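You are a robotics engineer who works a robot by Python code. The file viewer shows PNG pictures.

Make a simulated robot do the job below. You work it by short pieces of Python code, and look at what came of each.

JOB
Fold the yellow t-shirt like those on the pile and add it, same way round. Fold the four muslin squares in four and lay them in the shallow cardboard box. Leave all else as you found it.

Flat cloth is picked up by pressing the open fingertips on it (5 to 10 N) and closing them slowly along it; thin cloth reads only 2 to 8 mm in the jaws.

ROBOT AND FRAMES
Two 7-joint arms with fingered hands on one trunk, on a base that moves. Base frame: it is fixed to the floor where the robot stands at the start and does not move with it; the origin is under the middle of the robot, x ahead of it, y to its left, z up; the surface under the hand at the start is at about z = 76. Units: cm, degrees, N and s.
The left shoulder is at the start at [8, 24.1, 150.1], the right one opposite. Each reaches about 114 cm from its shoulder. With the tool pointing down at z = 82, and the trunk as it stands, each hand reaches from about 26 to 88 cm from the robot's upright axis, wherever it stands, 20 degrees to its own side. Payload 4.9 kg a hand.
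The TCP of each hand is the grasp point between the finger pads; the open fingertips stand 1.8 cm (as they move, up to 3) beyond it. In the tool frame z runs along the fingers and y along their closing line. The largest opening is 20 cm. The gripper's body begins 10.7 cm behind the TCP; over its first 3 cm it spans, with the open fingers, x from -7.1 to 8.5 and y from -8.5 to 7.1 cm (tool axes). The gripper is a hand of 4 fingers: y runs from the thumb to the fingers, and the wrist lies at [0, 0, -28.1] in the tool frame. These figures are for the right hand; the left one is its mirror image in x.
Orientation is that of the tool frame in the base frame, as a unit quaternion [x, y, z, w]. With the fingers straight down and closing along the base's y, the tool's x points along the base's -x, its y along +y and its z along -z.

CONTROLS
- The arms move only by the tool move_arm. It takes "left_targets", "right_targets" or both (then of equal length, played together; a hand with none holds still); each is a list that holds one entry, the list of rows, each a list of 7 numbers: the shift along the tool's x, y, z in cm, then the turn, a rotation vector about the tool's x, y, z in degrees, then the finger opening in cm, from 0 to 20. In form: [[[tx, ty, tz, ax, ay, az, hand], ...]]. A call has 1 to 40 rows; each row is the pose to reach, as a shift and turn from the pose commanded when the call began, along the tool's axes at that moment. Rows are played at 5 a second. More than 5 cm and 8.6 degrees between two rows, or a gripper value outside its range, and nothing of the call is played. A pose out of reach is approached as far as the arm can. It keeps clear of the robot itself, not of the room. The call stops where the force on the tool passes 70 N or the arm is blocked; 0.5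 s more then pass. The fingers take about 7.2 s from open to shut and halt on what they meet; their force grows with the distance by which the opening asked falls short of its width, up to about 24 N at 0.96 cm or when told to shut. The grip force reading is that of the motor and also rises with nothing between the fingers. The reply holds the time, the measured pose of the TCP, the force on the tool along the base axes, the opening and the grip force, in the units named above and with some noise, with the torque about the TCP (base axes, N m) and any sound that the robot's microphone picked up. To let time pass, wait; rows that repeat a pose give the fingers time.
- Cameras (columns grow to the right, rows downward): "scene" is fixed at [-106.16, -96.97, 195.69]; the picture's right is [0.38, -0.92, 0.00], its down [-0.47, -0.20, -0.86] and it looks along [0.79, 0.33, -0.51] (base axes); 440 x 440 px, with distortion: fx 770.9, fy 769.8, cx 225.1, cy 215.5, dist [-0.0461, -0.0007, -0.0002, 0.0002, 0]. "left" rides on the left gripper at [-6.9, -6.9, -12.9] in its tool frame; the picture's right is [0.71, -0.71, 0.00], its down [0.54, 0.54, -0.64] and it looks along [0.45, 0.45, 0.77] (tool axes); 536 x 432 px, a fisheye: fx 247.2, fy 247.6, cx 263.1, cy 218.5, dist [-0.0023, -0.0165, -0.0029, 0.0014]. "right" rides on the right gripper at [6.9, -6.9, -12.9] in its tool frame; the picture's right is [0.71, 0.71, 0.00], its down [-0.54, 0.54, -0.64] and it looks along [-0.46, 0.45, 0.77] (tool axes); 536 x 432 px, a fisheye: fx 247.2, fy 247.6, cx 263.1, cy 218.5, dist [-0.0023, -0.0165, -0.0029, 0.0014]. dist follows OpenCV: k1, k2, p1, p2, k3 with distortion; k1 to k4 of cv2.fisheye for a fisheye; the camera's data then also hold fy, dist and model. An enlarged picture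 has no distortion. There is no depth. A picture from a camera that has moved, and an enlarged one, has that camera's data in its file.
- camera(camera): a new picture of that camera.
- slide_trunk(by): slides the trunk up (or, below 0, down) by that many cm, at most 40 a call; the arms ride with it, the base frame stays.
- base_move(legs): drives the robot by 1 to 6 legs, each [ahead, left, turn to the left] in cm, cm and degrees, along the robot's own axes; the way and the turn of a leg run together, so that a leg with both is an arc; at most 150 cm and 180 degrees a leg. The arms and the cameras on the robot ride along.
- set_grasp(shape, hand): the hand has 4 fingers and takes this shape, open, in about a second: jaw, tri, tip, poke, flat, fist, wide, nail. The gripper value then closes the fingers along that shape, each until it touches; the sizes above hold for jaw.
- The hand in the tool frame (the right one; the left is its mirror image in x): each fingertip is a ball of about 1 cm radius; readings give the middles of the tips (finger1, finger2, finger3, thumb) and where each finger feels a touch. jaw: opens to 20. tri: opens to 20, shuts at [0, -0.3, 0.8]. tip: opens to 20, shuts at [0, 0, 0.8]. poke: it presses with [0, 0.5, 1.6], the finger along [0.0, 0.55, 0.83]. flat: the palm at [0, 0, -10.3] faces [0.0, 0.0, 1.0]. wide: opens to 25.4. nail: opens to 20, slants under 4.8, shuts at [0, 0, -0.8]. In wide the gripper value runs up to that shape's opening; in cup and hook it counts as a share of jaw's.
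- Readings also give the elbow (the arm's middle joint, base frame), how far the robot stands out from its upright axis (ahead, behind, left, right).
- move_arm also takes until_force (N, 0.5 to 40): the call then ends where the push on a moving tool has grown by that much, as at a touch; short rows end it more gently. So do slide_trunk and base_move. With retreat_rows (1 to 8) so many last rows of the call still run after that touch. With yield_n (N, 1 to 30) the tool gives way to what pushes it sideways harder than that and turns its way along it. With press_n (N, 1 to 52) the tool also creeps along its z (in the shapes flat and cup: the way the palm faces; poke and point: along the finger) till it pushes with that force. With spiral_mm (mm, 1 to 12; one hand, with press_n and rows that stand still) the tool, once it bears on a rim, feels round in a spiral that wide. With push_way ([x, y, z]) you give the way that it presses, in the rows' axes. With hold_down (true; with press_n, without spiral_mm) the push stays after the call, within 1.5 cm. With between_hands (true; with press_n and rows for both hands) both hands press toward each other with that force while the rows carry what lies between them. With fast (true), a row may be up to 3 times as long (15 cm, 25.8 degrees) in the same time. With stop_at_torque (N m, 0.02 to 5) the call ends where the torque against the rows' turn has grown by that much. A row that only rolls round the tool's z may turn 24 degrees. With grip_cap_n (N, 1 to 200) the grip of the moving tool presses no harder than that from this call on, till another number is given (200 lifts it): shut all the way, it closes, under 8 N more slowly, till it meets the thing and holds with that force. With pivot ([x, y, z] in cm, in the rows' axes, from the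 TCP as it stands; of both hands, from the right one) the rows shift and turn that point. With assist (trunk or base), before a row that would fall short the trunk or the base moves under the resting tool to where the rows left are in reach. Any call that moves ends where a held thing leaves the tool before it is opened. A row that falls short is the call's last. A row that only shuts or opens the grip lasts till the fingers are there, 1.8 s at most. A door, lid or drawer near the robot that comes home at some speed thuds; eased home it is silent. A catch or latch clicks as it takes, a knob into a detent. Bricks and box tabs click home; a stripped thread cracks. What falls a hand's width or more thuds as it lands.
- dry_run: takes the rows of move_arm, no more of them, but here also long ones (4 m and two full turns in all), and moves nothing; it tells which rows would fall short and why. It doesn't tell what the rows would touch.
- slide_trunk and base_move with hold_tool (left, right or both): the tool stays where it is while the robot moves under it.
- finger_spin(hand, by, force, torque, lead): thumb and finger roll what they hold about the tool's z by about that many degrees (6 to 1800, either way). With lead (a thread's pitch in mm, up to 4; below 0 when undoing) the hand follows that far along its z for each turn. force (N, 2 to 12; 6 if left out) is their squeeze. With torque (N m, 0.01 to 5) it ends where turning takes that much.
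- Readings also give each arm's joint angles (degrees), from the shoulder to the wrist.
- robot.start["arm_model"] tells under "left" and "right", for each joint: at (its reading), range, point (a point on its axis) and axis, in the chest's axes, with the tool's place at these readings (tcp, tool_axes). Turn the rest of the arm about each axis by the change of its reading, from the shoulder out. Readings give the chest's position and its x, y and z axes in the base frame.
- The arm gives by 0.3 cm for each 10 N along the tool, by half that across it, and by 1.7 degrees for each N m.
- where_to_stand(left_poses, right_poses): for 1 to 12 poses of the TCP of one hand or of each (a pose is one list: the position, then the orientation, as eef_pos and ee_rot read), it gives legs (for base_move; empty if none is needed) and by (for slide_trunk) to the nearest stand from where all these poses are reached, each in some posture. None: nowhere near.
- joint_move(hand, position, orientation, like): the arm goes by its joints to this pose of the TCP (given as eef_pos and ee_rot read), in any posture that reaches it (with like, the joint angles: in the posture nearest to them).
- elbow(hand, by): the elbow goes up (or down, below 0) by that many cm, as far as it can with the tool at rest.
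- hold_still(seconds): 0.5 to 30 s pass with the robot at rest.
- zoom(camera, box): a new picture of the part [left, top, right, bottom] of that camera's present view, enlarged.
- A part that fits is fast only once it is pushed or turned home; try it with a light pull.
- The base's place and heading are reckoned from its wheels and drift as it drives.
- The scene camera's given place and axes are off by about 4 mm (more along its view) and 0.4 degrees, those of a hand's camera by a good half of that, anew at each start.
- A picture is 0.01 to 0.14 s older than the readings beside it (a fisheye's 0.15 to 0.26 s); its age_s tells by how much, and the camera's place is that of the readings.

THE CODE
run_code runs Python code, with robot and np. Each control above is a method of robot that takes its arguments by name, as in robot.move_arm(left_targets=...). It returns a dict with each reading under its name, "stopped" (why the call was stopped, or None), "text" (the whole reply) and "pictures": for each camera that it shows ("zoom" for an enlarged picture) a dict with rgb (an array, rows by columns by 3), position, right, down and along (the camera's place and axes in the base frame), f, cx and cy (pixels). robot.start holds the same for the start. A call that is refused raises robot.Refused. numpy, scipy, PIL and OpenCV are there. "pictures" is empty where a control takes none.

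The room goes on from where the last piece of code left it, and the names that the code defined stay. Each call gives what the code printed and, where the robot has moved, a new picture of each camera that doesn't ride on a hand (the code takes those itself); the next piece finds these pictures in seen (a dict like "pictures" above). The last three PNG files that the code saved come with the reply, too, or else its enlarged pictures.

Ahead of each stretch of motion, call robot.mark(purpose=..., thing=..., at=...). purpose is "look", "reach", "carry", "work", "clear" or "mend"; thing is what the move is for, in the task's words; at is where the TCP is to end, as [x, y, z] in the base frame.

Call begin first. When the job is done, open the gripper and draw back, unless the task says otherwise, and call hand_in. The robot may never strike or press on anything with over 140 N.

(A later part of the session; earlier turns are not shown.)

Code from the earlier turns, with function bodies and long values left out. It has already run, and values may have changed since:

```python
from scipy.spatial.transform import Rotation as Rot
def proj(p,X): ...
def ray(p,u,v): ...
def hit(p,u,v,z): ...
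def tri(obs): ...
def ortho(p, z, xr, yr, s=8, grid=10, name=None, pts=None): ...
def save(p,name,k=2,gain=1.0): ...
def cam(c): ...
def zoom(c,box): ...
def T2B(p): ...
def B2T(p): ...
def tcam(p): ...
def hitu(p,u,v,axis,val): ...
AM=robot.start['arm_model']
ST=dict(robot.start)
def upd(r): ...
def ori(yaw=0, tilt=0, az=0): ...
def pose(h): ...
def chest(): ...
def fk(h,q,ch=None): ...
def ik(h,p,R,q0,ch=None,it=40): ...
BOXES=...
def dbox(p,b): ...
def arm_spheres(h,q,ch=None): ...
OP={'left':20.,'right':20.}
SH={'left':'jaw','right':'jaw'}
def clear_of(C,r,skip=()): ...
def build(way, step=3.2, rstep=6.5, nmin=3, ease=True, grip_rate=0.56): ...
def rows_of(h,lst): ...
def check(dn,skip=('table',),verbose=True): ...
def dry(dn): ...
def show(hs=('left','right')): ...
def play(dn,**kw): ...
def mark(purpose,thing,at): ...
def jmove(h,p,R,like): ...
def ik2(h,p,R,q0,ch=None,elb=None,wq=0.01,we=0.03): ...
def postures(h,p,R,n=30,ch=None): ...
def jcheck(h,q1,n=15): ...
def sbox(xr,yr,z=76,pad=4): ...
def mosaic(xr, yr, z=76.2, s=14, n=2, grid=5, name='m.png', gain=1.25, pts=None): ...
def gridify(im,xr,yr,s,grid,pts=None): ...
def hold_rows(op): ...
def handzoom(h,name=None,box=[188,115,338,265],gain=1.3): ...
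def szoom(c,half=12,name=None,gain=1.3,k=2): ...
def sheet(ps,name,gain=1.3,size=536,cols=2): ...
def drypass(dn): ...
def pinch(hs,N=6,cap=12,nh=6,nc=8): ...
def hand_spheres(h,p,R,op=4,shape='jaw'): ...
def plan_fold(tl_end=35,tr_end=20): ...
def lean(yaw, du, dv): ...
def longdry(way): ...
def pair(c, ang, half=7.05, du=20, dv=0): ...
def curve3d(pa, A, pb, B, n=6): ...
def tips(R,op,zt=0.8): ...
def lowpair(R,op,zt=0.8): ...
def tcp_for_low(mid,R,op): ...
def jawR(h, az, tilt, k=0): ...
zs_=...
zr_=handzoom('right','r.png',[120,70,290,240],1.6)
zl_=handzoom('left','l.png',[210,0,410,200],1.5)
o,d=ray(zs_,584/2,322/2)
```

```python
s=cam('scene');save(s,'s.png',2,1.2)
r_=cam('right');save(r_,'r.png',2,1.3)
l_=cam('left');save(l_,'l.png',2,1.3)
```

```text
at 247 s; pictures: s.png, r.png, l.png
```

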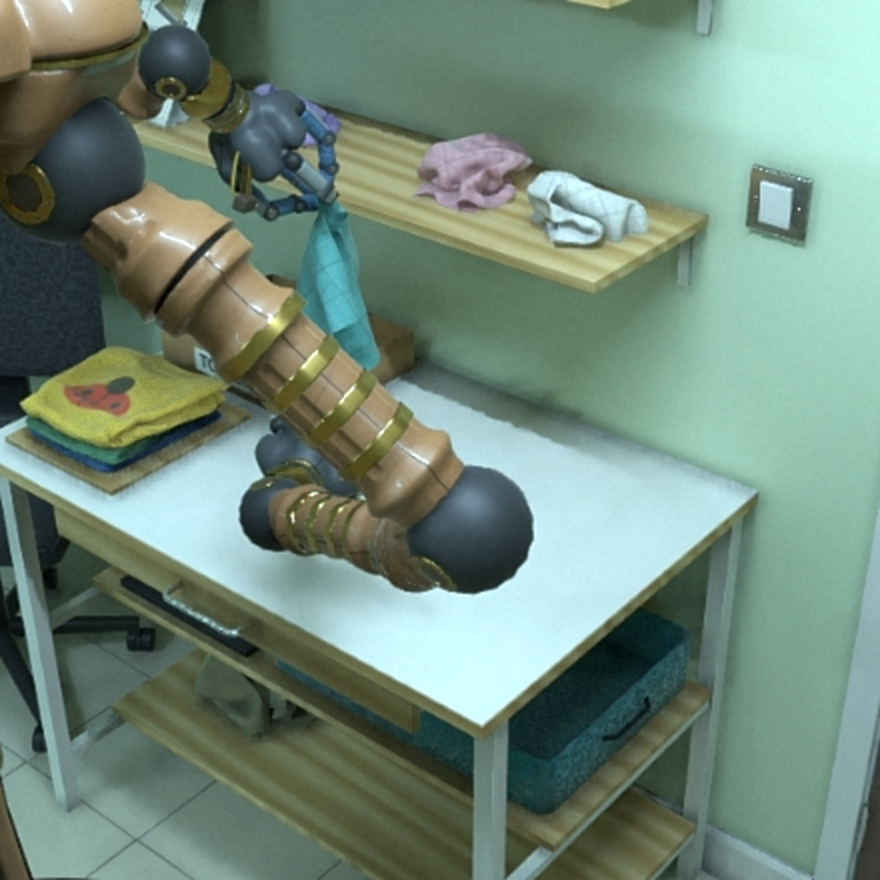

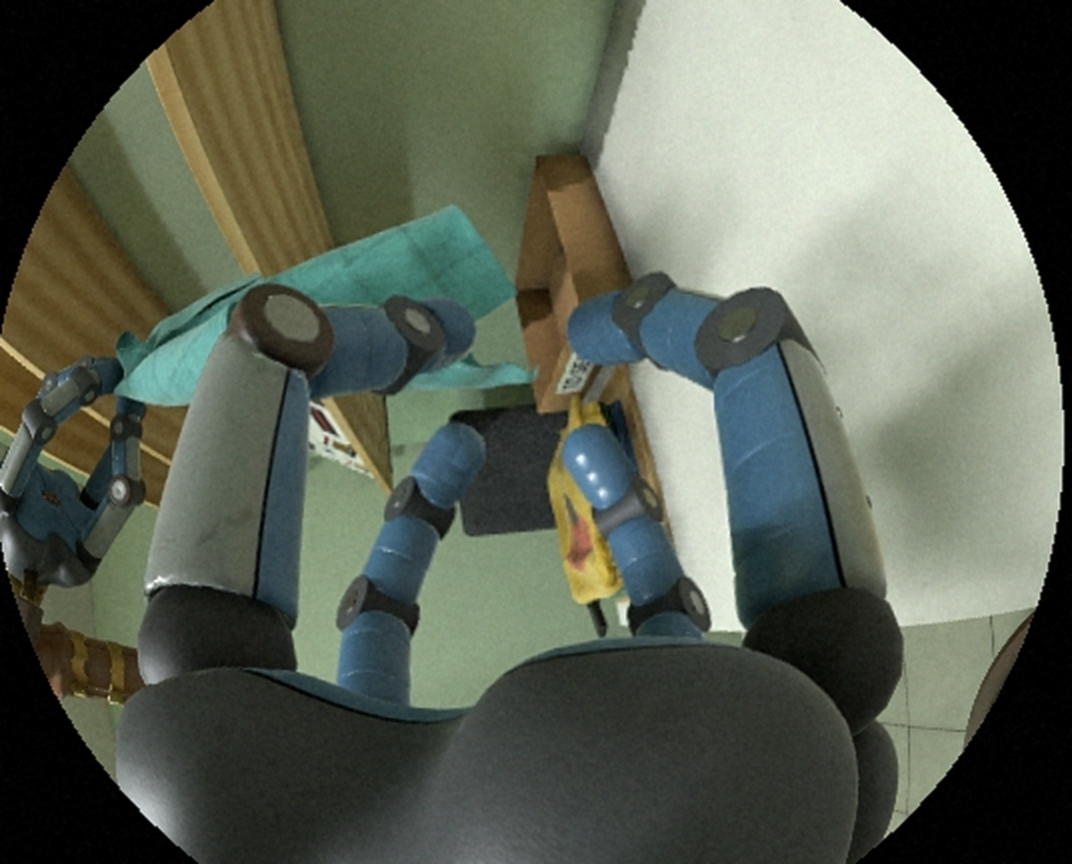

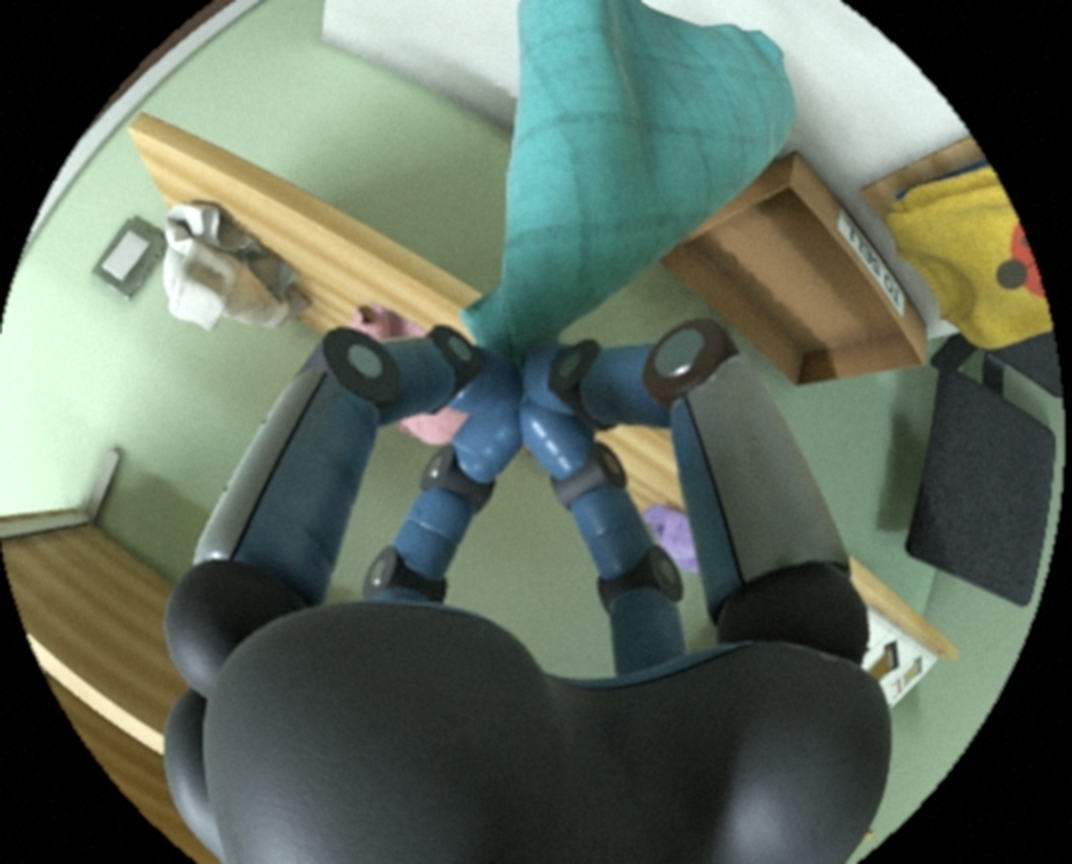

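```python
pr0=tcam(r_)
z0=handzoom('right','r0.png',box=[200,130,320,250])
C2=np.array([54.2,5.5,92.5])
print(proj(z0,[C2,(52.8,4.9,96.6),(52.5,4,99),(58.6,3.9,93.1),(63,-0.3,96.7)])*1.5)
for az,tilt in [(45,75),(50,75),(55,75),(50,65)]:
    R=jawR('right',az,tilt);zz=R.apply([0,0,1]);tg=np.array([54.2,6.2,94.8])
    dn=build({'right':[(tg-6*zz,R,6),(tg,R,6)]})
    print(az,tilt);check(dn);print(drypass(dn))
```

```text
[[ 453.73868609  366.08287225]
 [ 261.27175953  439.31733525]
 [ 132.63069991  447.77757773]
 [ 393.07607831  136.93920128]
 [ 174.71426433 -194.20154516]]
45 75
 check right hand (17.7, 'shelf', 6) arm (22.1, 'table', 6) ikerr 0 q [  50.   53. -129.  100.  -59.  -28.  -25.]
 rows 7 hand-hand (17.5, 4)
True
50 75
 check right hand (17.3, 'shelf', 6) arm (22.1, 'table', 6) ikerr 0 q [  50.   54. -129.   99.  -66.  -23.  -17.]
 rows 7 hand-hand (17.5, 4)
True
55 75
 check right hand (17.0, 'shelf', 7) arm (22.1, 'table', 7) ikerr 0 q [  50.   55. -127.   97.  -80.  -17.   -4.]
 rows 8 hand-hand (17.6, 5)
True
50 65
 check right hand (16.5, 'shelf', 7) arm (24.6, 'table', 0) ikerr 0 q [  43.   64. -130.  103.  -37.  -27.  -33.]
 rows 8 hand-hand (15.5, 5)
True
at 247 s; pictures: scene, r0.png
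```

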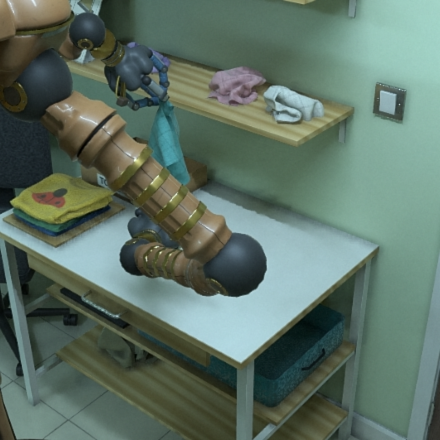

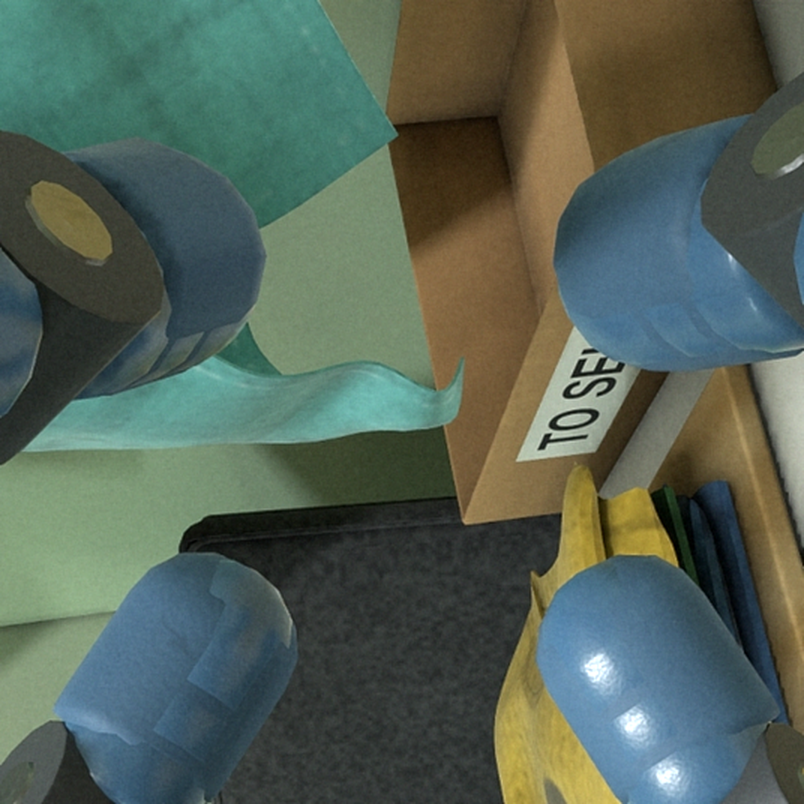

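```python
R=jawR('right',52,72);zz=R.apply([0,0,1]);tg=np.array([53.9,6.4,94.6])
dn=build({'right':[(tg-6*zz,R,6)]})
check(dn)
if drypass(dn):
    mark('reach','teal muslin square, lowest corner',tg);play(dn);show()
    z1=handzoom('right','r1.png',box=[188,100,338,250]);
    s1=szoom([55,4,100],14,'s1.png')
```

```text
check right hand (18.9, 'shelf', 5) arm (23.9, 'table', 0) ikerr 0 q [  56.   61. -134.  107.  -61.  -22.  -21.]
 rows 6 hand-hand (17.4, 5)
 left: p[ 57.01   4.05 121.94] z[ 0.66 -0.12 -0.74] y[ 0.71 -0.21  0.67] open 2.34 grip 24.1 F[-1.7  2.   0.6] elbow[ 28.  41. 121.] q[  36   48  -76  130   22 -102   47]
 right: p[50.44  1.91 96.5 ] z[ 0.59  0.75 -0.3 ] y[-0.69  0.27 -0.67] open 5.85 grip 0.0 F[3.1 0.2 0.5] elbow[ 22. -53. 126.] q[  56   61 -134  108  -61  -23  -21]
 t 249.1 stopped None
at 250 s; pictures: scene, r1.png, s1.png
```

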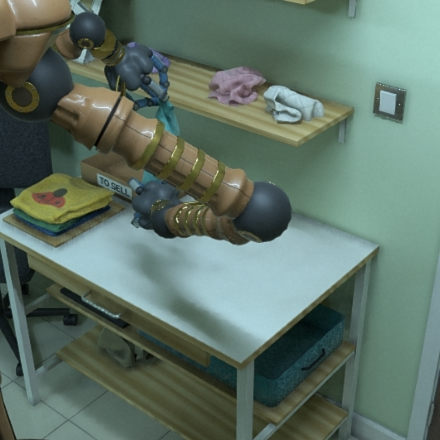

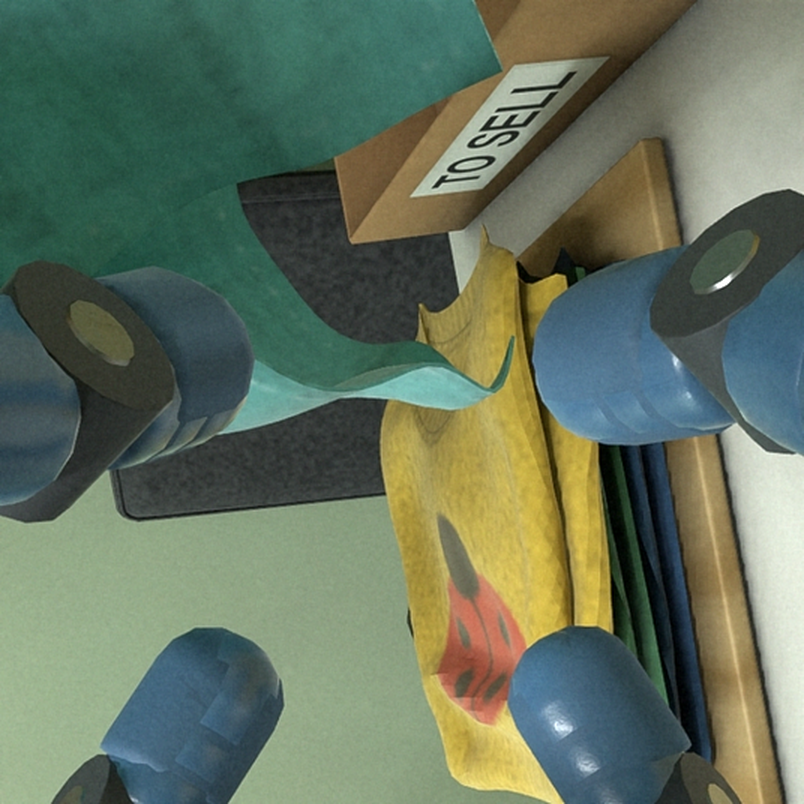

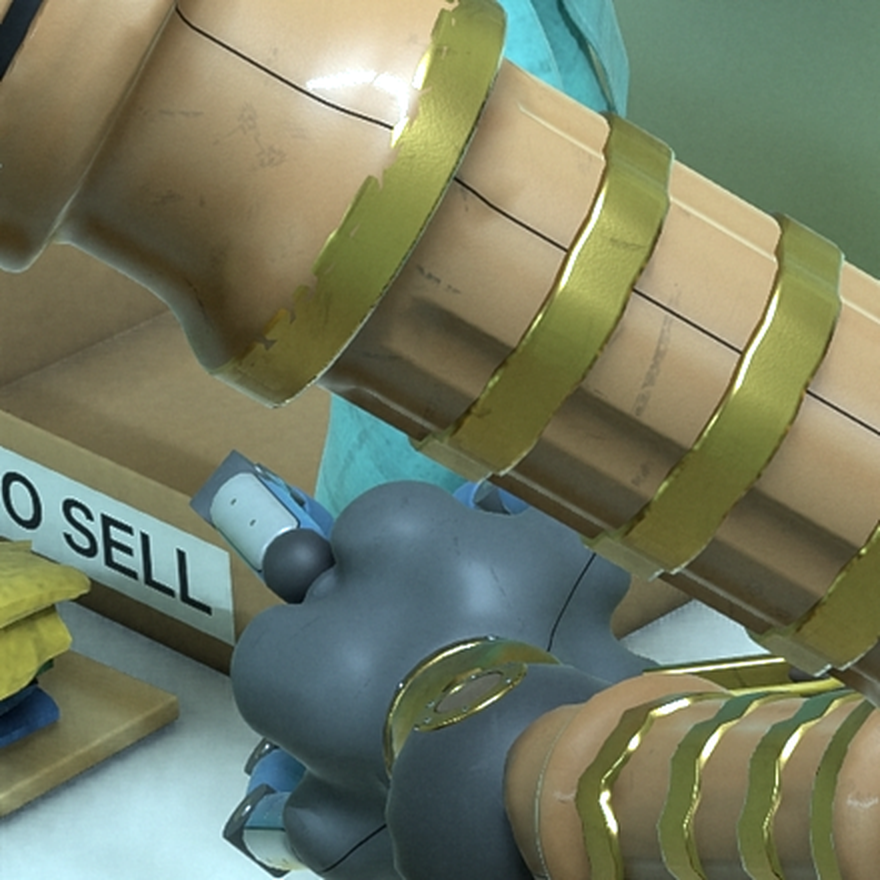

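```python
k=1.5
print(tri([(z0,462/k,360/k),(z1,512/k,336/k)]), tri([(z0,397/k,135/k),(z1,502/k,68/k)]))
print('edge A');curve3d(z1,np.array([(497,393),(460,375),(420,343),(350,340),(300,295),(255,235),(238,185)])/k,z0,np.array([(450,385),(420,372),(380,362),(330,366),(280,376),(255,350),(245,322)])/k,7)
print('edge B');curve3d(z1,np.array([(497,393),(460,375),(430,365),(380,372),(340,388),(300,385),(255,362)])/k,z0,np.array([(450,385),(420,372),(380,362),(330,366),(280,380),(240,378),(200,362)])/k,7)
print('sil');curve3d(z1,np.array([(497,393),(460,410),(400,400),(340,398),(280,420),(225,435)])/k,z0,np.array([(458,412),(430,430),(380,432),(300,445),(200,447),(40,452)])/k,6)
print(proj(z1,[tg,tg+0.8*zz])*k)
```

```text
(array([54.39,  5.9 , 92.41]), [0.22, 0.22]) (array([57.42,  2.28, 93.4 ]), [0.04, 0.04])
edge A
[331. 262.] 40 (array([52.87,  2.63, 94.3 ]), [0.01, 0.01])
[297. 242.] 57 (array([53.64,  3.91, 94.58]), [0.0, 0.0])
[262. 228.] 76 (array([54.35,  5.21, 94.98]), [0.01, 0.01])
[225. 219.] 99 (array([54.96,  6.48, 95.57]), [0.01, 0.01])
[197. 192.] 108 (array([56.55,  9.51, 95.56]), [0.01, 0.01])
[173. 160.] 124 (array([58.18, 11.55, 95.72]), [0.01, 0.01])
[159. 123.] 106 (array([62.74, 21.12, 94.28]), [0.02, 0.02])
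edge B
[331. 262.] 37 (array([52.88,  2.64, 94.3 ]), [0.0, 0.0])
[306. 250.] 50 (array([53.36,  3.4 , 94.57]), [0.01, 0.01])
[278. 245.] 67 (array([53.66,  3.92, 95.04]), [0.0, 0.0])
[250. 249.] 87 (array([53.68,  4.13, 95.67]), [0.0, 0.0])
[223. 258.] 109 (array([53.53,  3.9 , 96.4 ]), [0.01, 0.01])
[195. 254.] 129 (array([53.72,  3.95, 97.01]), [0.0, 0.0])
[170. 241.] 147 (array([54.13,  4.14, 97.5 ]), [0.0, 0.0])
sil
[331. 262.] 9 (array([53.44,  6.56, 92.87]), [0.01, 0.01])
[296. 272.] 27 (array([53.3 ,  6.28, 93.97]), [0.01, 0.01])
[259. 266.] 42 (array([53.73,  7.23, 94.71]), [0.01, 0.01])
[222. 267.] 59 (array([53.94,  7.73, 95.65]), [0.01, 0.01])
[186. 280.] 78 (array([53.6 ,  6.77, 96.85]), [0.0, 0.0])
[150. 290.] 97 (array([53.39,  6.09, 97.94]), [0.01, 0.01])
[[403.04111645 380.06540057]
 [403.2259232  359.41905578]]
at 250 s; pictures: none, as the robot has not moved
```

```python
tg=np.array([54.15,6.6,95.0])
dn=build({'right':[(tg,R,5.0)]})
dn['right']+= [(tg,R,o) for o in (4.4,3.8,3.2,2.6,2.0,1.4,0.7,0)]
check(dn)
if drypass(dn):
    mark('reach','teal muslin square, lowest corner',tg);play(dn,grip_cap_n=200);show()
    z2=handzoom('right','r2.png',box=[188,100,338,250]);print(ST['right_fingertips'])
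```

```text
check right hand (17.0, 'shelf', 3) arm (23.7, 'table', 3) ikerr 0 q [  48.   58. -129.  100.  -59.  -22.  -21.]
 rows 12 hand-hand (17.1, 11)
 left: p[ 57.04   4.08 121.93] z[ 0.66 -0.12 -0.74] y[ 0.71 -0.21  0.67] open 2.34 grip 23.7 F[-1.7  2.3  1. ] elbow[ 28.  41. 121.] q[  36   48  -76  130   22 -102   47]
 right: p[54.14  6.6  94.97] z[ 0.59  0.75 -0.31] y[-0.69  0.27 -0.68] open 2.46 grip 23.7 F[ 1.7 -2.1  1.2] elbow[ 25. -48. 124.] q[  47   58 -129  100  -58  -23  -22]
 t 253.6 stopped None
[[0.94, -0.23, 0.09], [-0.07, 1.05, 0.15], [-1.09, 0.06, 0.15], [-0.02, -1.33, 0.3]]
at 254 s; pictures: scene, r2.png
```

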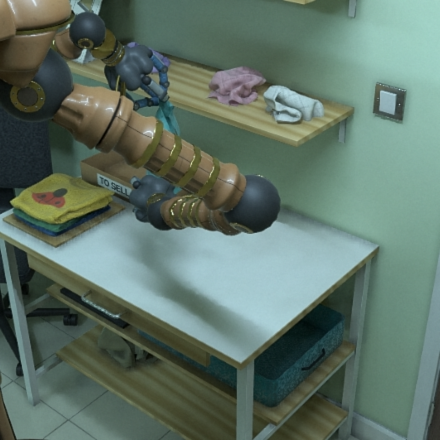

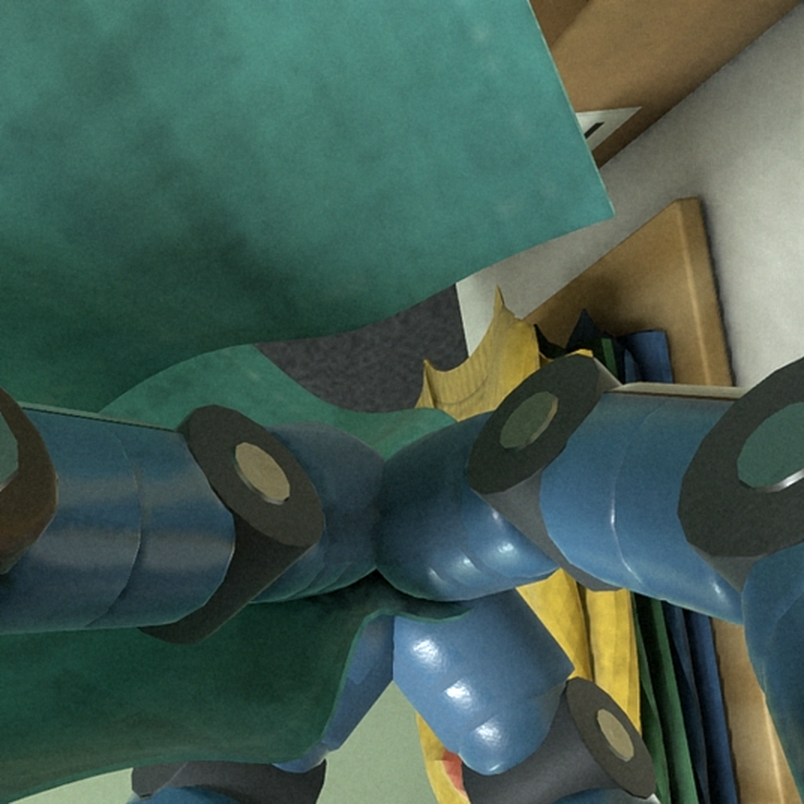

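```python
print(AM['left']['range'],AM['right']['range'])
pL,RL=pose('left')
way={'right':[((53,-3,106),jawR('right',55,58),0),((52,-9,119),jawR('right',58,45),0),((52,-8,124),jawR('right',60,38),0),((52,-6,126),jawR('right',60,35),0),((52,-5,126),jawR('right',60,35),0)],
     'left':[((56,9,118),lean(-115,42,-12),0),((54,12,112),lean(-135,42,-18),0),((53,12,110),lean(-145,42,-20),5),((46,16,106),jawR('left',-32,56,0.5),6),((43,13,98),jawR('left',-38,70,0),6)]}
dn=build(way);check(dn);print(drypass(dn))
```

```text
[[-107.0, 107.0], [-66.0, 124.0], [-147.0, 147.0], [2.0, 147.0], [-164.0, 164.0], [-115.0, 115.0], [-172.0, 172.0]] [[-107.0, 107.0], [-66.0, 124.0], [-147.0, 147.0], [2.0, 147.0], [-164.0, 164.0], [-115.0, 115.0], [-172.0, 172.0]]
 check right hand (12.6, 'shelf', 5) arm (22.1, 'upshelf', 30) ikerr 11.9 q [  46.  123. -114.  126.  -86.   19.   64.]
 check left hand (11.9, 'shelf', 4) arm (24.2, 'pile', 37) ikerr 0 q [  84.   61. -145.  122.  -54.  -24.  -39.]
 rows 38 hand-hand (7.6, 5)
True
at 254 s; pictures: scene
```

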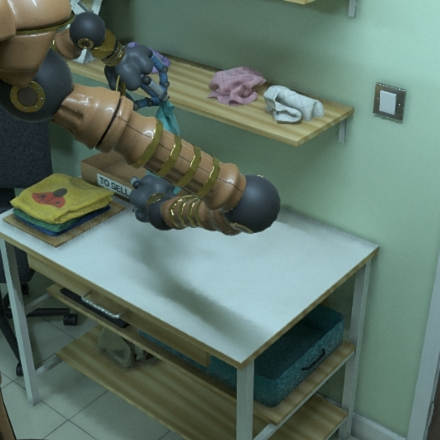

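```python
way['right']=[((53,-3,106),jawR('right',52,60),0),((52,-9,119),jawR('right',50,50),0),((52,-8,124),jawR('right',50,45),0),((52,-6,126),jawR('right',50,43),0),((52,-5,126),jawR('right',50,42),0)]
way['left'][-1]=((44,13,99),jawR('left',-38,68,0),6)
dn=build(way);check(dn)
if drypass(dn):
    mark('carry','teal muslin square, hang it by its corner',(52,-5,126));play(dn);show()
    l1=tcam(cam('left'));save(l1,'l.png',2,1.3)
    s1=szoom([53,-4,103],26,'s1.png')
```

```text
check right hand (13.0, 'shelf', 5) arm (25.2, 'table', 0) ikerr 0.6 q [  47.  123. -116.  133.   44.  -19.  -61.]
 check left hand (11.9, 'shelf', 4) arm (25.1, 'pile', 37) ikerr 0 q [  79.   65. -143.  124.  -48.  -28.  -40.]
 rows 38 hand-hand (7.6, 5)
 left: p[44.1  13.01 99.05] z[ 0.73 -0.57 -0.37] y[-0.64 -0.4  -0.66] open 5.79 grip 0.2 F[-3.9  2.8  0.8] elbow[  7.  62. 128.] q[  80   65 -143  124  -49  -28  -40]
 right: p[ 52.08  -4.9  126.12] z[ 0.43  0.51 -0.74] y[-0.88  0.05 -0.47] open 2.4 grip 23.6 F[2.4 0.9 1.7] elbow[ 27. -55. 164.] q[  53  110 -105  133   60  -32  -84]
 t 263.9 stopped None
at 264 s; pictures: scene, l.png, s1.png
```

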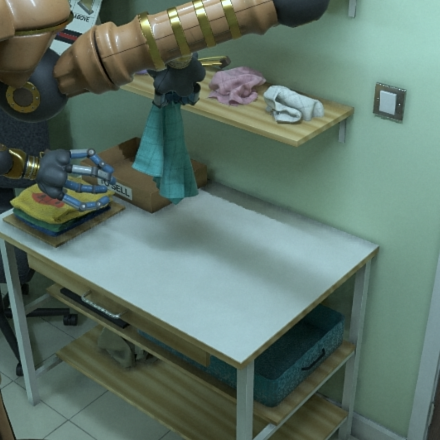

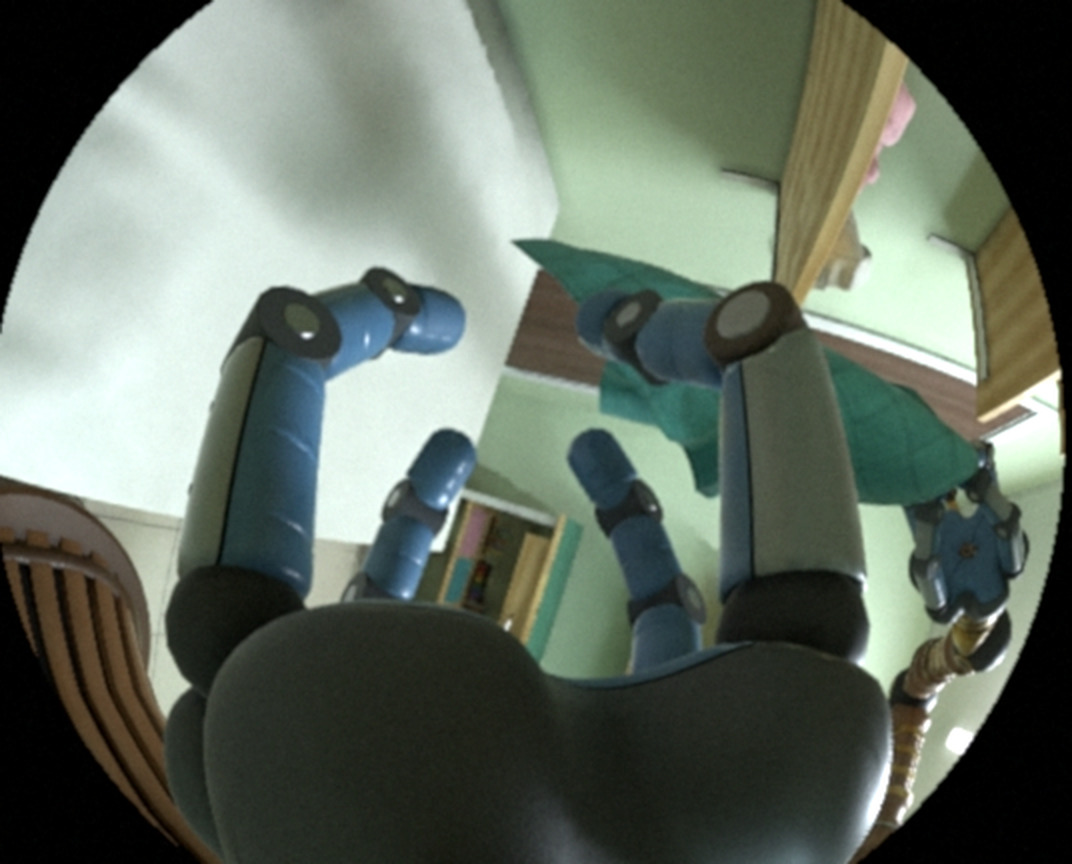

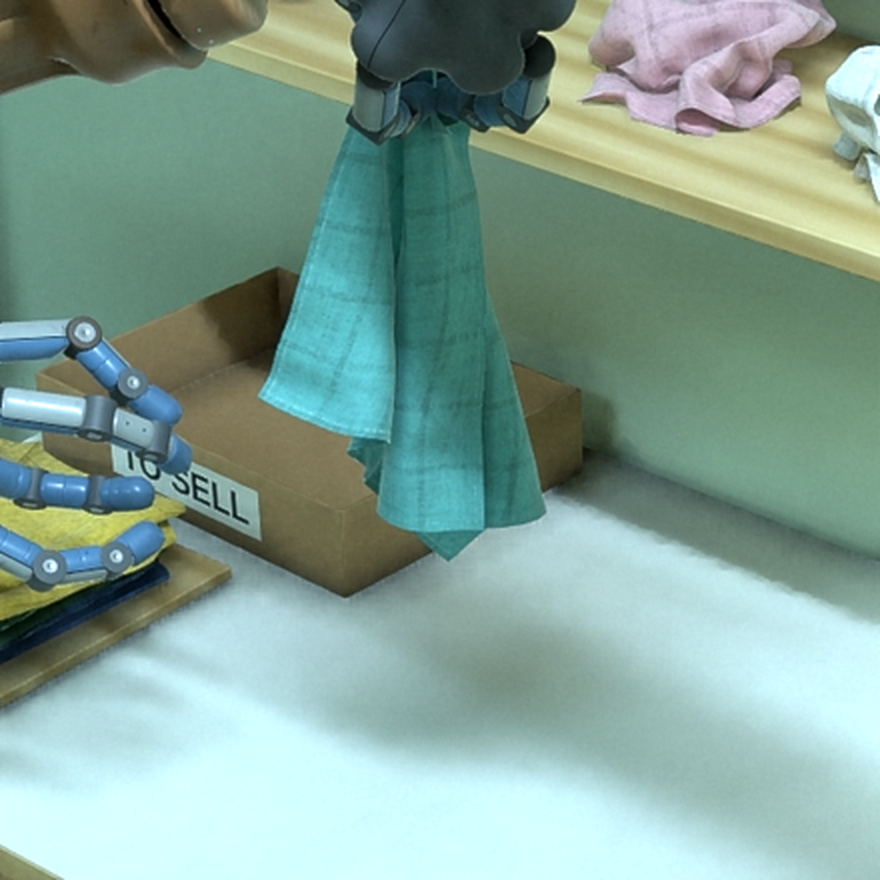

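```python
zl=handzoom('left','zl.png',box=[245,100,405,260],gain=1.8)
s2=szoom([52,-3,102],13,'s2.png')
print(tri([(s1,260/2,397/2),(l1,712/2,495/2)]),tri([(s1,448/2,561/2),(l1,512/2,241/2)]),tri([(s1,389/2,441/2),(l1,600/2,412/2)]))
```

```text
(array([ 44.79,   2.76, 106.83]), [0.3, 0.3]) (array([58.5 ,  1.  , 90.54]), [0.02, 0.02]) (array([ 49.93,  -1.36, 101.  ]), [2.35, 2.35])
at 264 s; pictures: zl.png, s2.png
```

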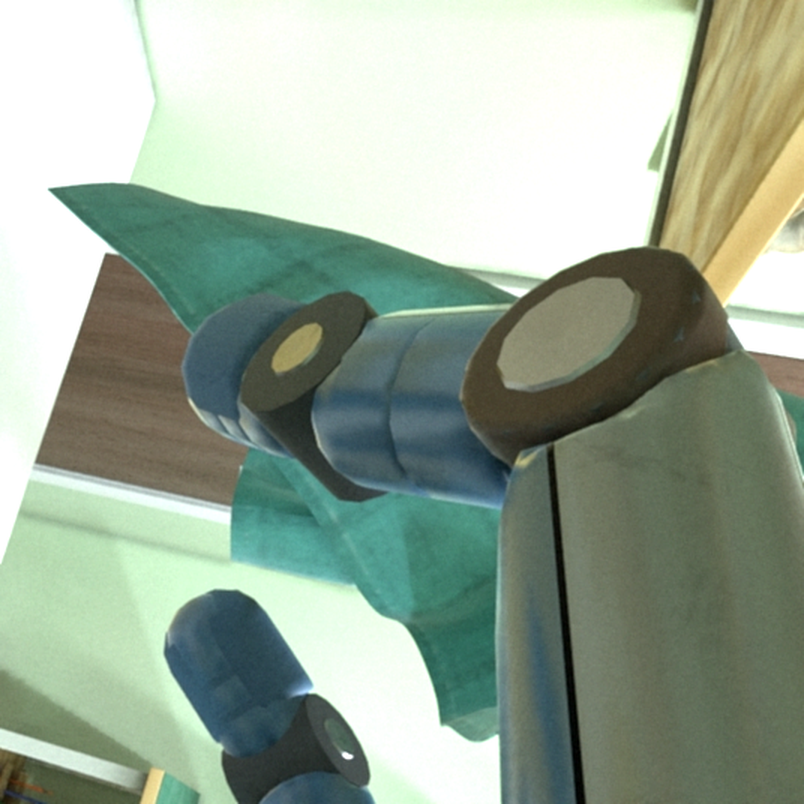

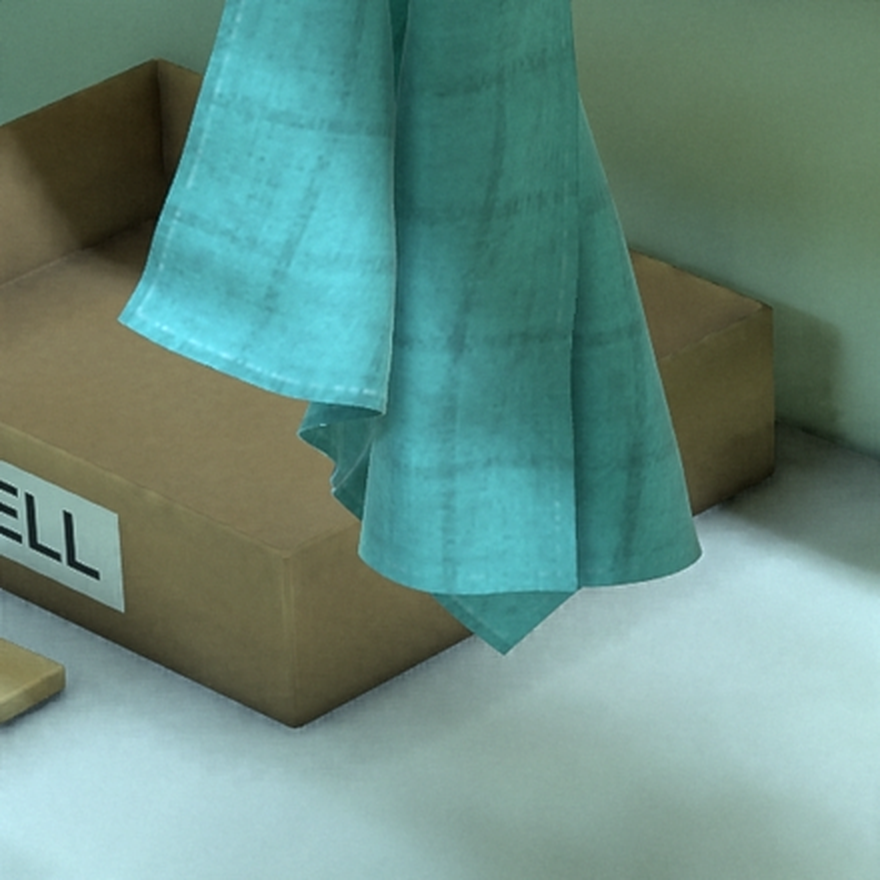

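```python
k=1.5
for a in [(118,320),(385,410),(312,402),(300,435),(335,470),(332,495),(508,655),(578,590),(360,552),(702,552)]:
    print(a,[ (b,tri([(s2,a[0]/2,a[1]/2),(zl,b[0]/k,b[1]/k)])) for b in [(440,725),(490,740),(405,622),(355,585),(232,555),(243,465),(50,190)] if tri([(s2,a[0]/2,a[1]/2),(zl,b[0]/k,b[1]/k)])[1][0]<0.6])
# epipolar line of the corner in left picture
o,d=ray(s2,59,160)
pts=[o+d*t for t in np.arange(180,215,2.)]
pr=pose('right')[0]
for p in pts: print(p.round(1),round(np.linalg.norm(p-pr),1),(proj(l1,[p])[0]*2).round(0))
rr=tcam(cam('right'));save(rr,'r.png',2,1.4)
```

```text
(118, 320) [((490, 740), (array([ 44.62,   2.72, 107.05]), [0.23, 0.23]))]
(385, 410) [((440, 725), (array([ 46.05,  -6.34, 106.55]), [0.22, 0.22])), ((490, 740), (array([ 45.73,  -6.85, 107.6 ]), [0.44, 0.44])), ((405, 622), (array([ 48.55,  -3.92, 104.69]), [0.25, 0.25]))]
(312, 402) [((440, 725), (array([ 45.63,  -3.93, 106.29]), [0.13, 0.13])), ((490, 740), (array([ 45.34,  -4.4 , 107.26]), [0.49, 0.49])), ((405, 622), (array([ 47.94,  -1.64, 104.55]), [0.15, 0.15]))]
(300, 435) [((440, 725), (array([ 45.35,  -3.83, 105.86]), [0.37, 0.37])), ((405, 622), (array([ 47.65,  -1.54, 104.12]), [0.36, 0.36])), ((355, 585), (array([ 48.4 ,  -0.62, 102.95]), [0.13, 0.13]))]
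(335, 470) [((355, 585), (array([ 48.56,  -1.97, 102.59]), [0.24, 0.24]))]
(332, 495) [((243, 465), (array([50.86,  0.72, 99.26]), [0.3, 0.3]))]
(508, 655) [((232, 555), (array([49.95, -7.37, 97.83]), [0.39, 0.39])), ((50, 190), (array([58.51,  0.8 , 90.53]), [0.05, 0.05]))]
(578, 590) [((243, 465), (array([53.47, -6.79, 97.76]), [0.07, 0.07]))]
(360, 552) [((232, 555), (array([48.96, -2.17, 99.19]), [0.27, 0.27])), ((243, 465), (array([50.94, -0.59, 98.48]), [0.38, 0.38]))]
(702, 552) [((355, 585), (array([ 51.66, -13.31, 102.32]), [0.11, 0.11]))]
[ 35.8  -6.7 113.9] 20.5 [755. 658.]
[ 37.   -5.4 113. ] 20.0 [752. 642.]
[ 38.2  -4.1 112.1] 19.7 [750. 624.]
[ 39.5  -2.8 111.1] 19.7 [746. 605.]
[ 40.7  -1.5 110.2] 19.8 [743. 583.]
[ 41.9  -0.2 109.3] 20.2 [738. 560.]
[ 43.1   1.1 108.4] 20.7 [733. 534.]
[ 44.4   2.4 107.5] 21.4 [727. 505.]
[ 45.6   3.7 106.6] 22.3 [720. 474.]
[ 46.8   5.  105.7] 23.3 [711. 440.]
[ 48.1   6.3 104.8] 24.4 [702. 403.]
[ 49.3   7.6 103.9] 25.6 [690. 364.]
[ 50.5   8.8 103. ] 27.0 [677. 322.]
[ 51.7  10.1 102.1] 28.4 [663. 279.]
[ 53.   11.4 101.1] 29.8 [647. 234.]
[ 54.2  12.7 100.2] 31.4 [629. 189.]
[55.4 14.  99.3] 33.0 [611. 144.]
[56.6 15.3 98.4] 34.6 [591. 101.]
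at 264 s; pictures: r.png
```

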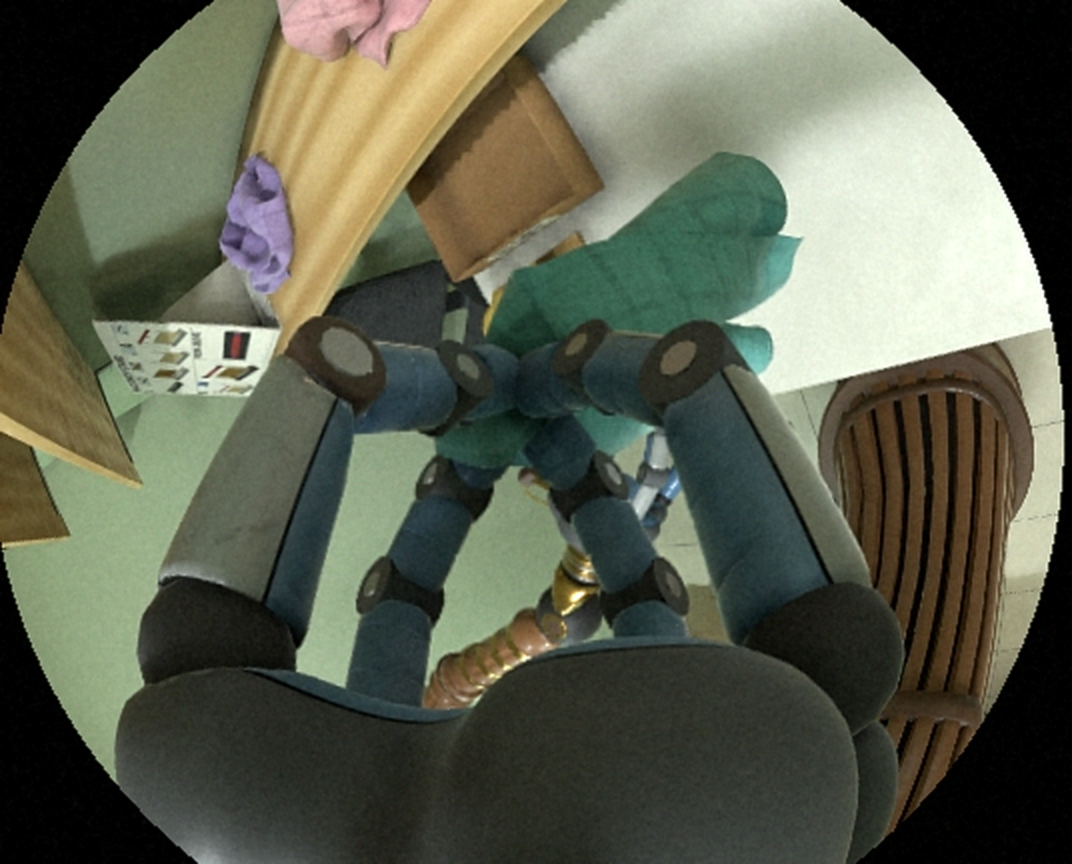

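```python
def unit(a): a=np.array(a,float);return a/np.linalg.norm(a)
def rollto(R,nrm,frac=1.0):
    # roll the tool about its z so that a diagonal lies along the sheet normal
    n=R.inv().apply(nrm);a=np.degrees(np.arctan2(n[1],n[0]));d=(a-45+45)%90-45
    return R*Rot.from_euler('z',d*frac,degrees=True),d
C3=np.array([44.6,2.7,107.1]);hem=unit([0.17,-0.98,-0.08]);up=unit([0.38,-0.16,0.91]);nrm=unit(np.cross(hem,up))
tg=C3+2*hem+2*up
for az,tilt in [(-60,70),(-70,70),(-70,80),(-78,75)]:
    R,d=rollto(jawR('left',az,tilt),nrm);zz=R.apply([0,0,1])
    dn=build({'left':[(tg-7*zz,R,6),(tg,R,6)]})
    print(az,tilt,round(d),'mismatch',np.degrees(np.arcsin(zz@nrm)).round());check(dn);print(drypass(dn))
```

```text
-60 70 -14 mismatch -23.0
 check left hand (15.5, 'pile', 0) arm (26.7, 'pile', 0) ikerr 0 q [  61.   73. -129.  125.  -32.  -17.  -32.]
 rows 9 hand-hand (11.1, 8)
True
-70 70 -17 mismatch -14.0
 check left hand (15.4, 'pile', 0) arm (26.5, 'pile', 0) ikerr 0 q [  61.   74. -126.  120.  -34.   -1.  -28.]
 rows 9 hand-hand (11.3, 8)
True
-70 80 -19 mismatch -11.0
 check left hand (14.8, 'pile', 0) arm (25.0, 'pile', 9) ikerr 0 q [  72.   57. -123.  116.  -45.   13.  -27.]
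 rows 10 hand-hand (12.3, 9)
True
-78 75 -20 mismatch -6.0
 check left hand (14.8, 'pile', 0) arm (25.3, 'shelf', 10) ikerr 0 q [  65.   65. -121.  113.  -39.   17.  -27.]
 rows 11 hand-hand (12.0, 10)
True
at 264 s; pictures: scene
```

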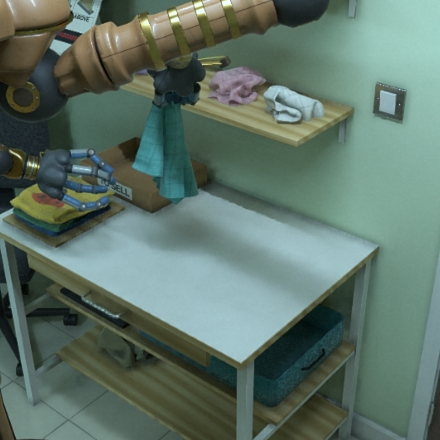

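```python
R,d=rollto(jawR('left',-74,76),nrm);zz=R.apply([0,0,1])
dn=build({'left':[(tg-8*zz,R,6)]});check(dn)
if drypass(dn):
    mark('reach','teal muslin square, neighbouring corner',tg);play(dn);show()
    zl2=handzoom('left','zl.png',box=[188,100,338,250],gain=1.6)
    s2=szoom([48,0,107],10,'s2.png')
    print(proj(zl2,[C3,tg])*1.5)
```

```text
check left hand (14.4, 'pile', 0) arm (25.2, 'pile', 0) ikerr 0 q [  78.   66. -123.  119.  -41.   21.  -28.]
 rows 8 hand-hand (15.6, 7)
 left: p[ 43.51   7.83 110.65] z[ 0.27 -0.93 -0.25] y[-0.89 -0.14 -0.43] open 5.79 grip 0.0 F[-2.4  3.8  0.2] elbow[  9.  63. 130.] q[  79   67 -123  120  -41   21  -28]
 right: p[ 52.06  -4.88 126.12] z[ 0.43  0.51 -0.74] y[-0.88  0.05 -0.47] open 2.4 grip 23.9 F[2.3 0.7 0.8] elbow[ 27. -55. 164.] q[  53  110 -105  133   60  -32  -84]
 t 266.6 stopped None
[[279.39002559 363.11997768]
 [408.06866058 329.0184393 ]]
at 267 s; pictures: scene, zl.png, s2.png
```

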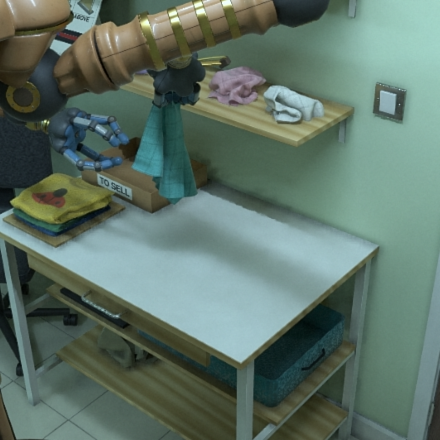

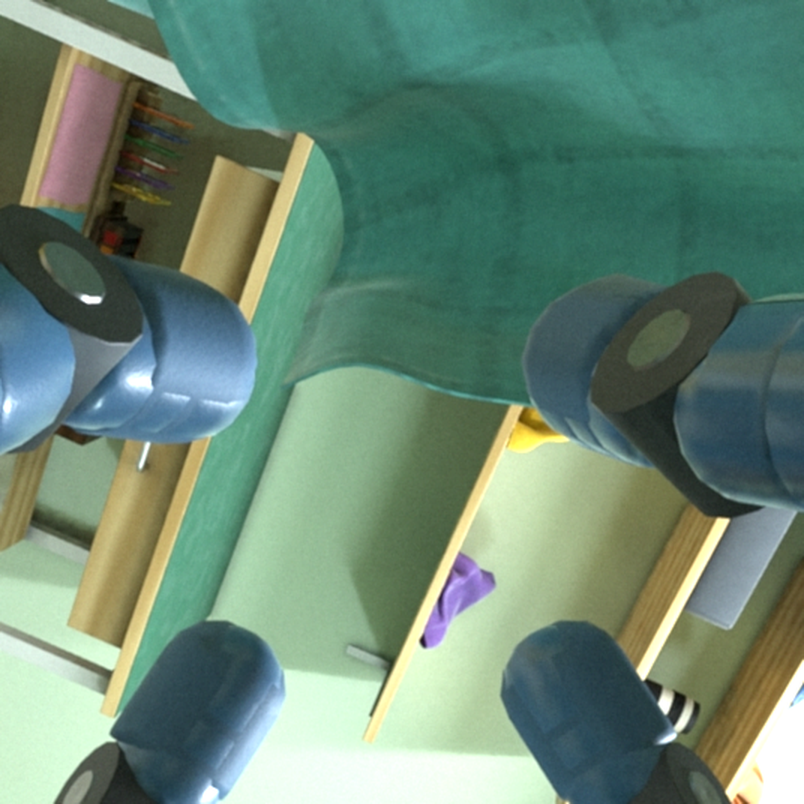

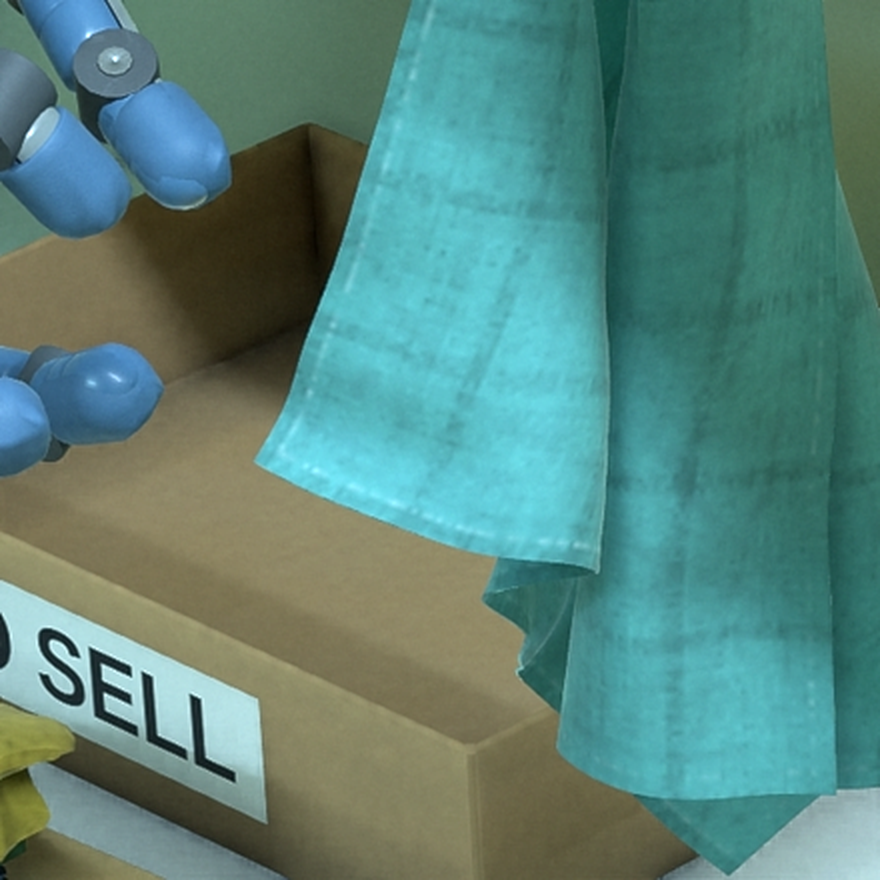

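```python
print(tri([(s2,255/2,461/2),(zl2,285/k,383/k)]))
print('up');curve3d(s2,np.array([(255,461),(285,410),(315,310),(345,220)])/2,zl2,np.array([(285,383),(340,367),(400,375),(460,395),(525,405)])/k,5)
print('hem');curve3d(s2,np.array([(255,461),(330,497),(420,535),(500,557),(598,570)])/2,zl2,np.array([(285,383),(305,330),(335,270),(343,210),(330,160),(310,135)])/k,7)
```

```text
(array([ 44.31,   2.51, 107.3 ]), [0.03, 0.03])
up
[128. 230.] 2 (array([ 44.32,   2.49, 107.32]), [0.01, 0.01])
[143. 202.] 55 (array([ 45.02,   2.07, 108.61]), [0.01, 0.01])
[153. 171.] 113 (array([ 45.18,   1.5 , 110.29]), [0.01, 0.01])
[162. 141.] 149 (array([ 45.57,   1.31, 111.51]), [0.23, 0.23])
[172. 110.] 149 (array([ 46.05,   1.54, 112.07]), [0.95, 0.95])
hem
[128. 230.] 3 (array([ 44.39,   2.56, 107.28]), [0.01, 0.01])
[155. 244.] 18 (array([ 44.57,   1.03, 107.03]), [0.01, 0.01])
[182. 256.] 33 (array([ 44.82,  -0.45, 106.79]), [0.01, 0.01])
[210. 268.] 46 (array([ 45.05,  -1.95, 106.59]), [0.01, 0.01])
[239. 276.] 63 (array([ 45.5 ,  -3.31, 106.44]), [0.01, 0.01])
[269. 281.] 89 (array([ 46.37,  -4.3 , 106.13]), [0.01, 0.01])
[299. 285.] 131 (array([ 47.77,  -4.71, 105.38]), [0.11, 0.11])
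at 267 s; pictures: none, as the robot has not moved
```

```python
tg=np.array([45.15,0.45,108.65])
dn=build({'left':[(tg,R,4.8)]})
dn['left']+= [(tg,R,o) for o in (4.2,3.6,3.0,2.4,1.8,1.2,0.6,0)]
check(dn)
if drypass(dn):
    mark('reach','teal muslin square, neighbouring corner',tg);play(dn);show()
    z2=handzoom('left','zl.png',box=[188,100,338,250],gain=1.6);print(ST['left_fingertips'])
    s2=szoom([48,0,107],10,'s2.png')
```

```text
check left hand (17.6, 'shelf', 4) arm (26.7, 'pile', 4) ikerr 0 q [  68.   64. -123.  116.  -42.   13.  -26.]
 rows 13 hand-hand (12.4, 4)
 left: p[ 45.18   0.38 108.67] z[ 0.26 -0.93 -0.24] y[-0.9  -0.14 -0.42] open 1.65 grip 23.9 F[-2.3  2.9  0.3] elbow[ 15.  59. 128.] q[  68   64 -123  116  -42   13  -26]
 right: p[ 52.08  -4.92 126.11] z[ 0.43  0.51 -0.74] y[-0.88  0.05 -0.47] open 2.4 grip 24.0 F[2.3 0.3 1.9] elbow[ 27. -55. 164.] q[  53  110 -105  133   60  -32  -84]
 t 272.2 stopped None
[[-0.95, -0.06, 0.32], [0.21, 1.01, 0.32], [1.08, 0.08, 0.33], [0.02, -1.14, 0.49]]
at 274 s; pictures: scene, zl.png, s2.png
```

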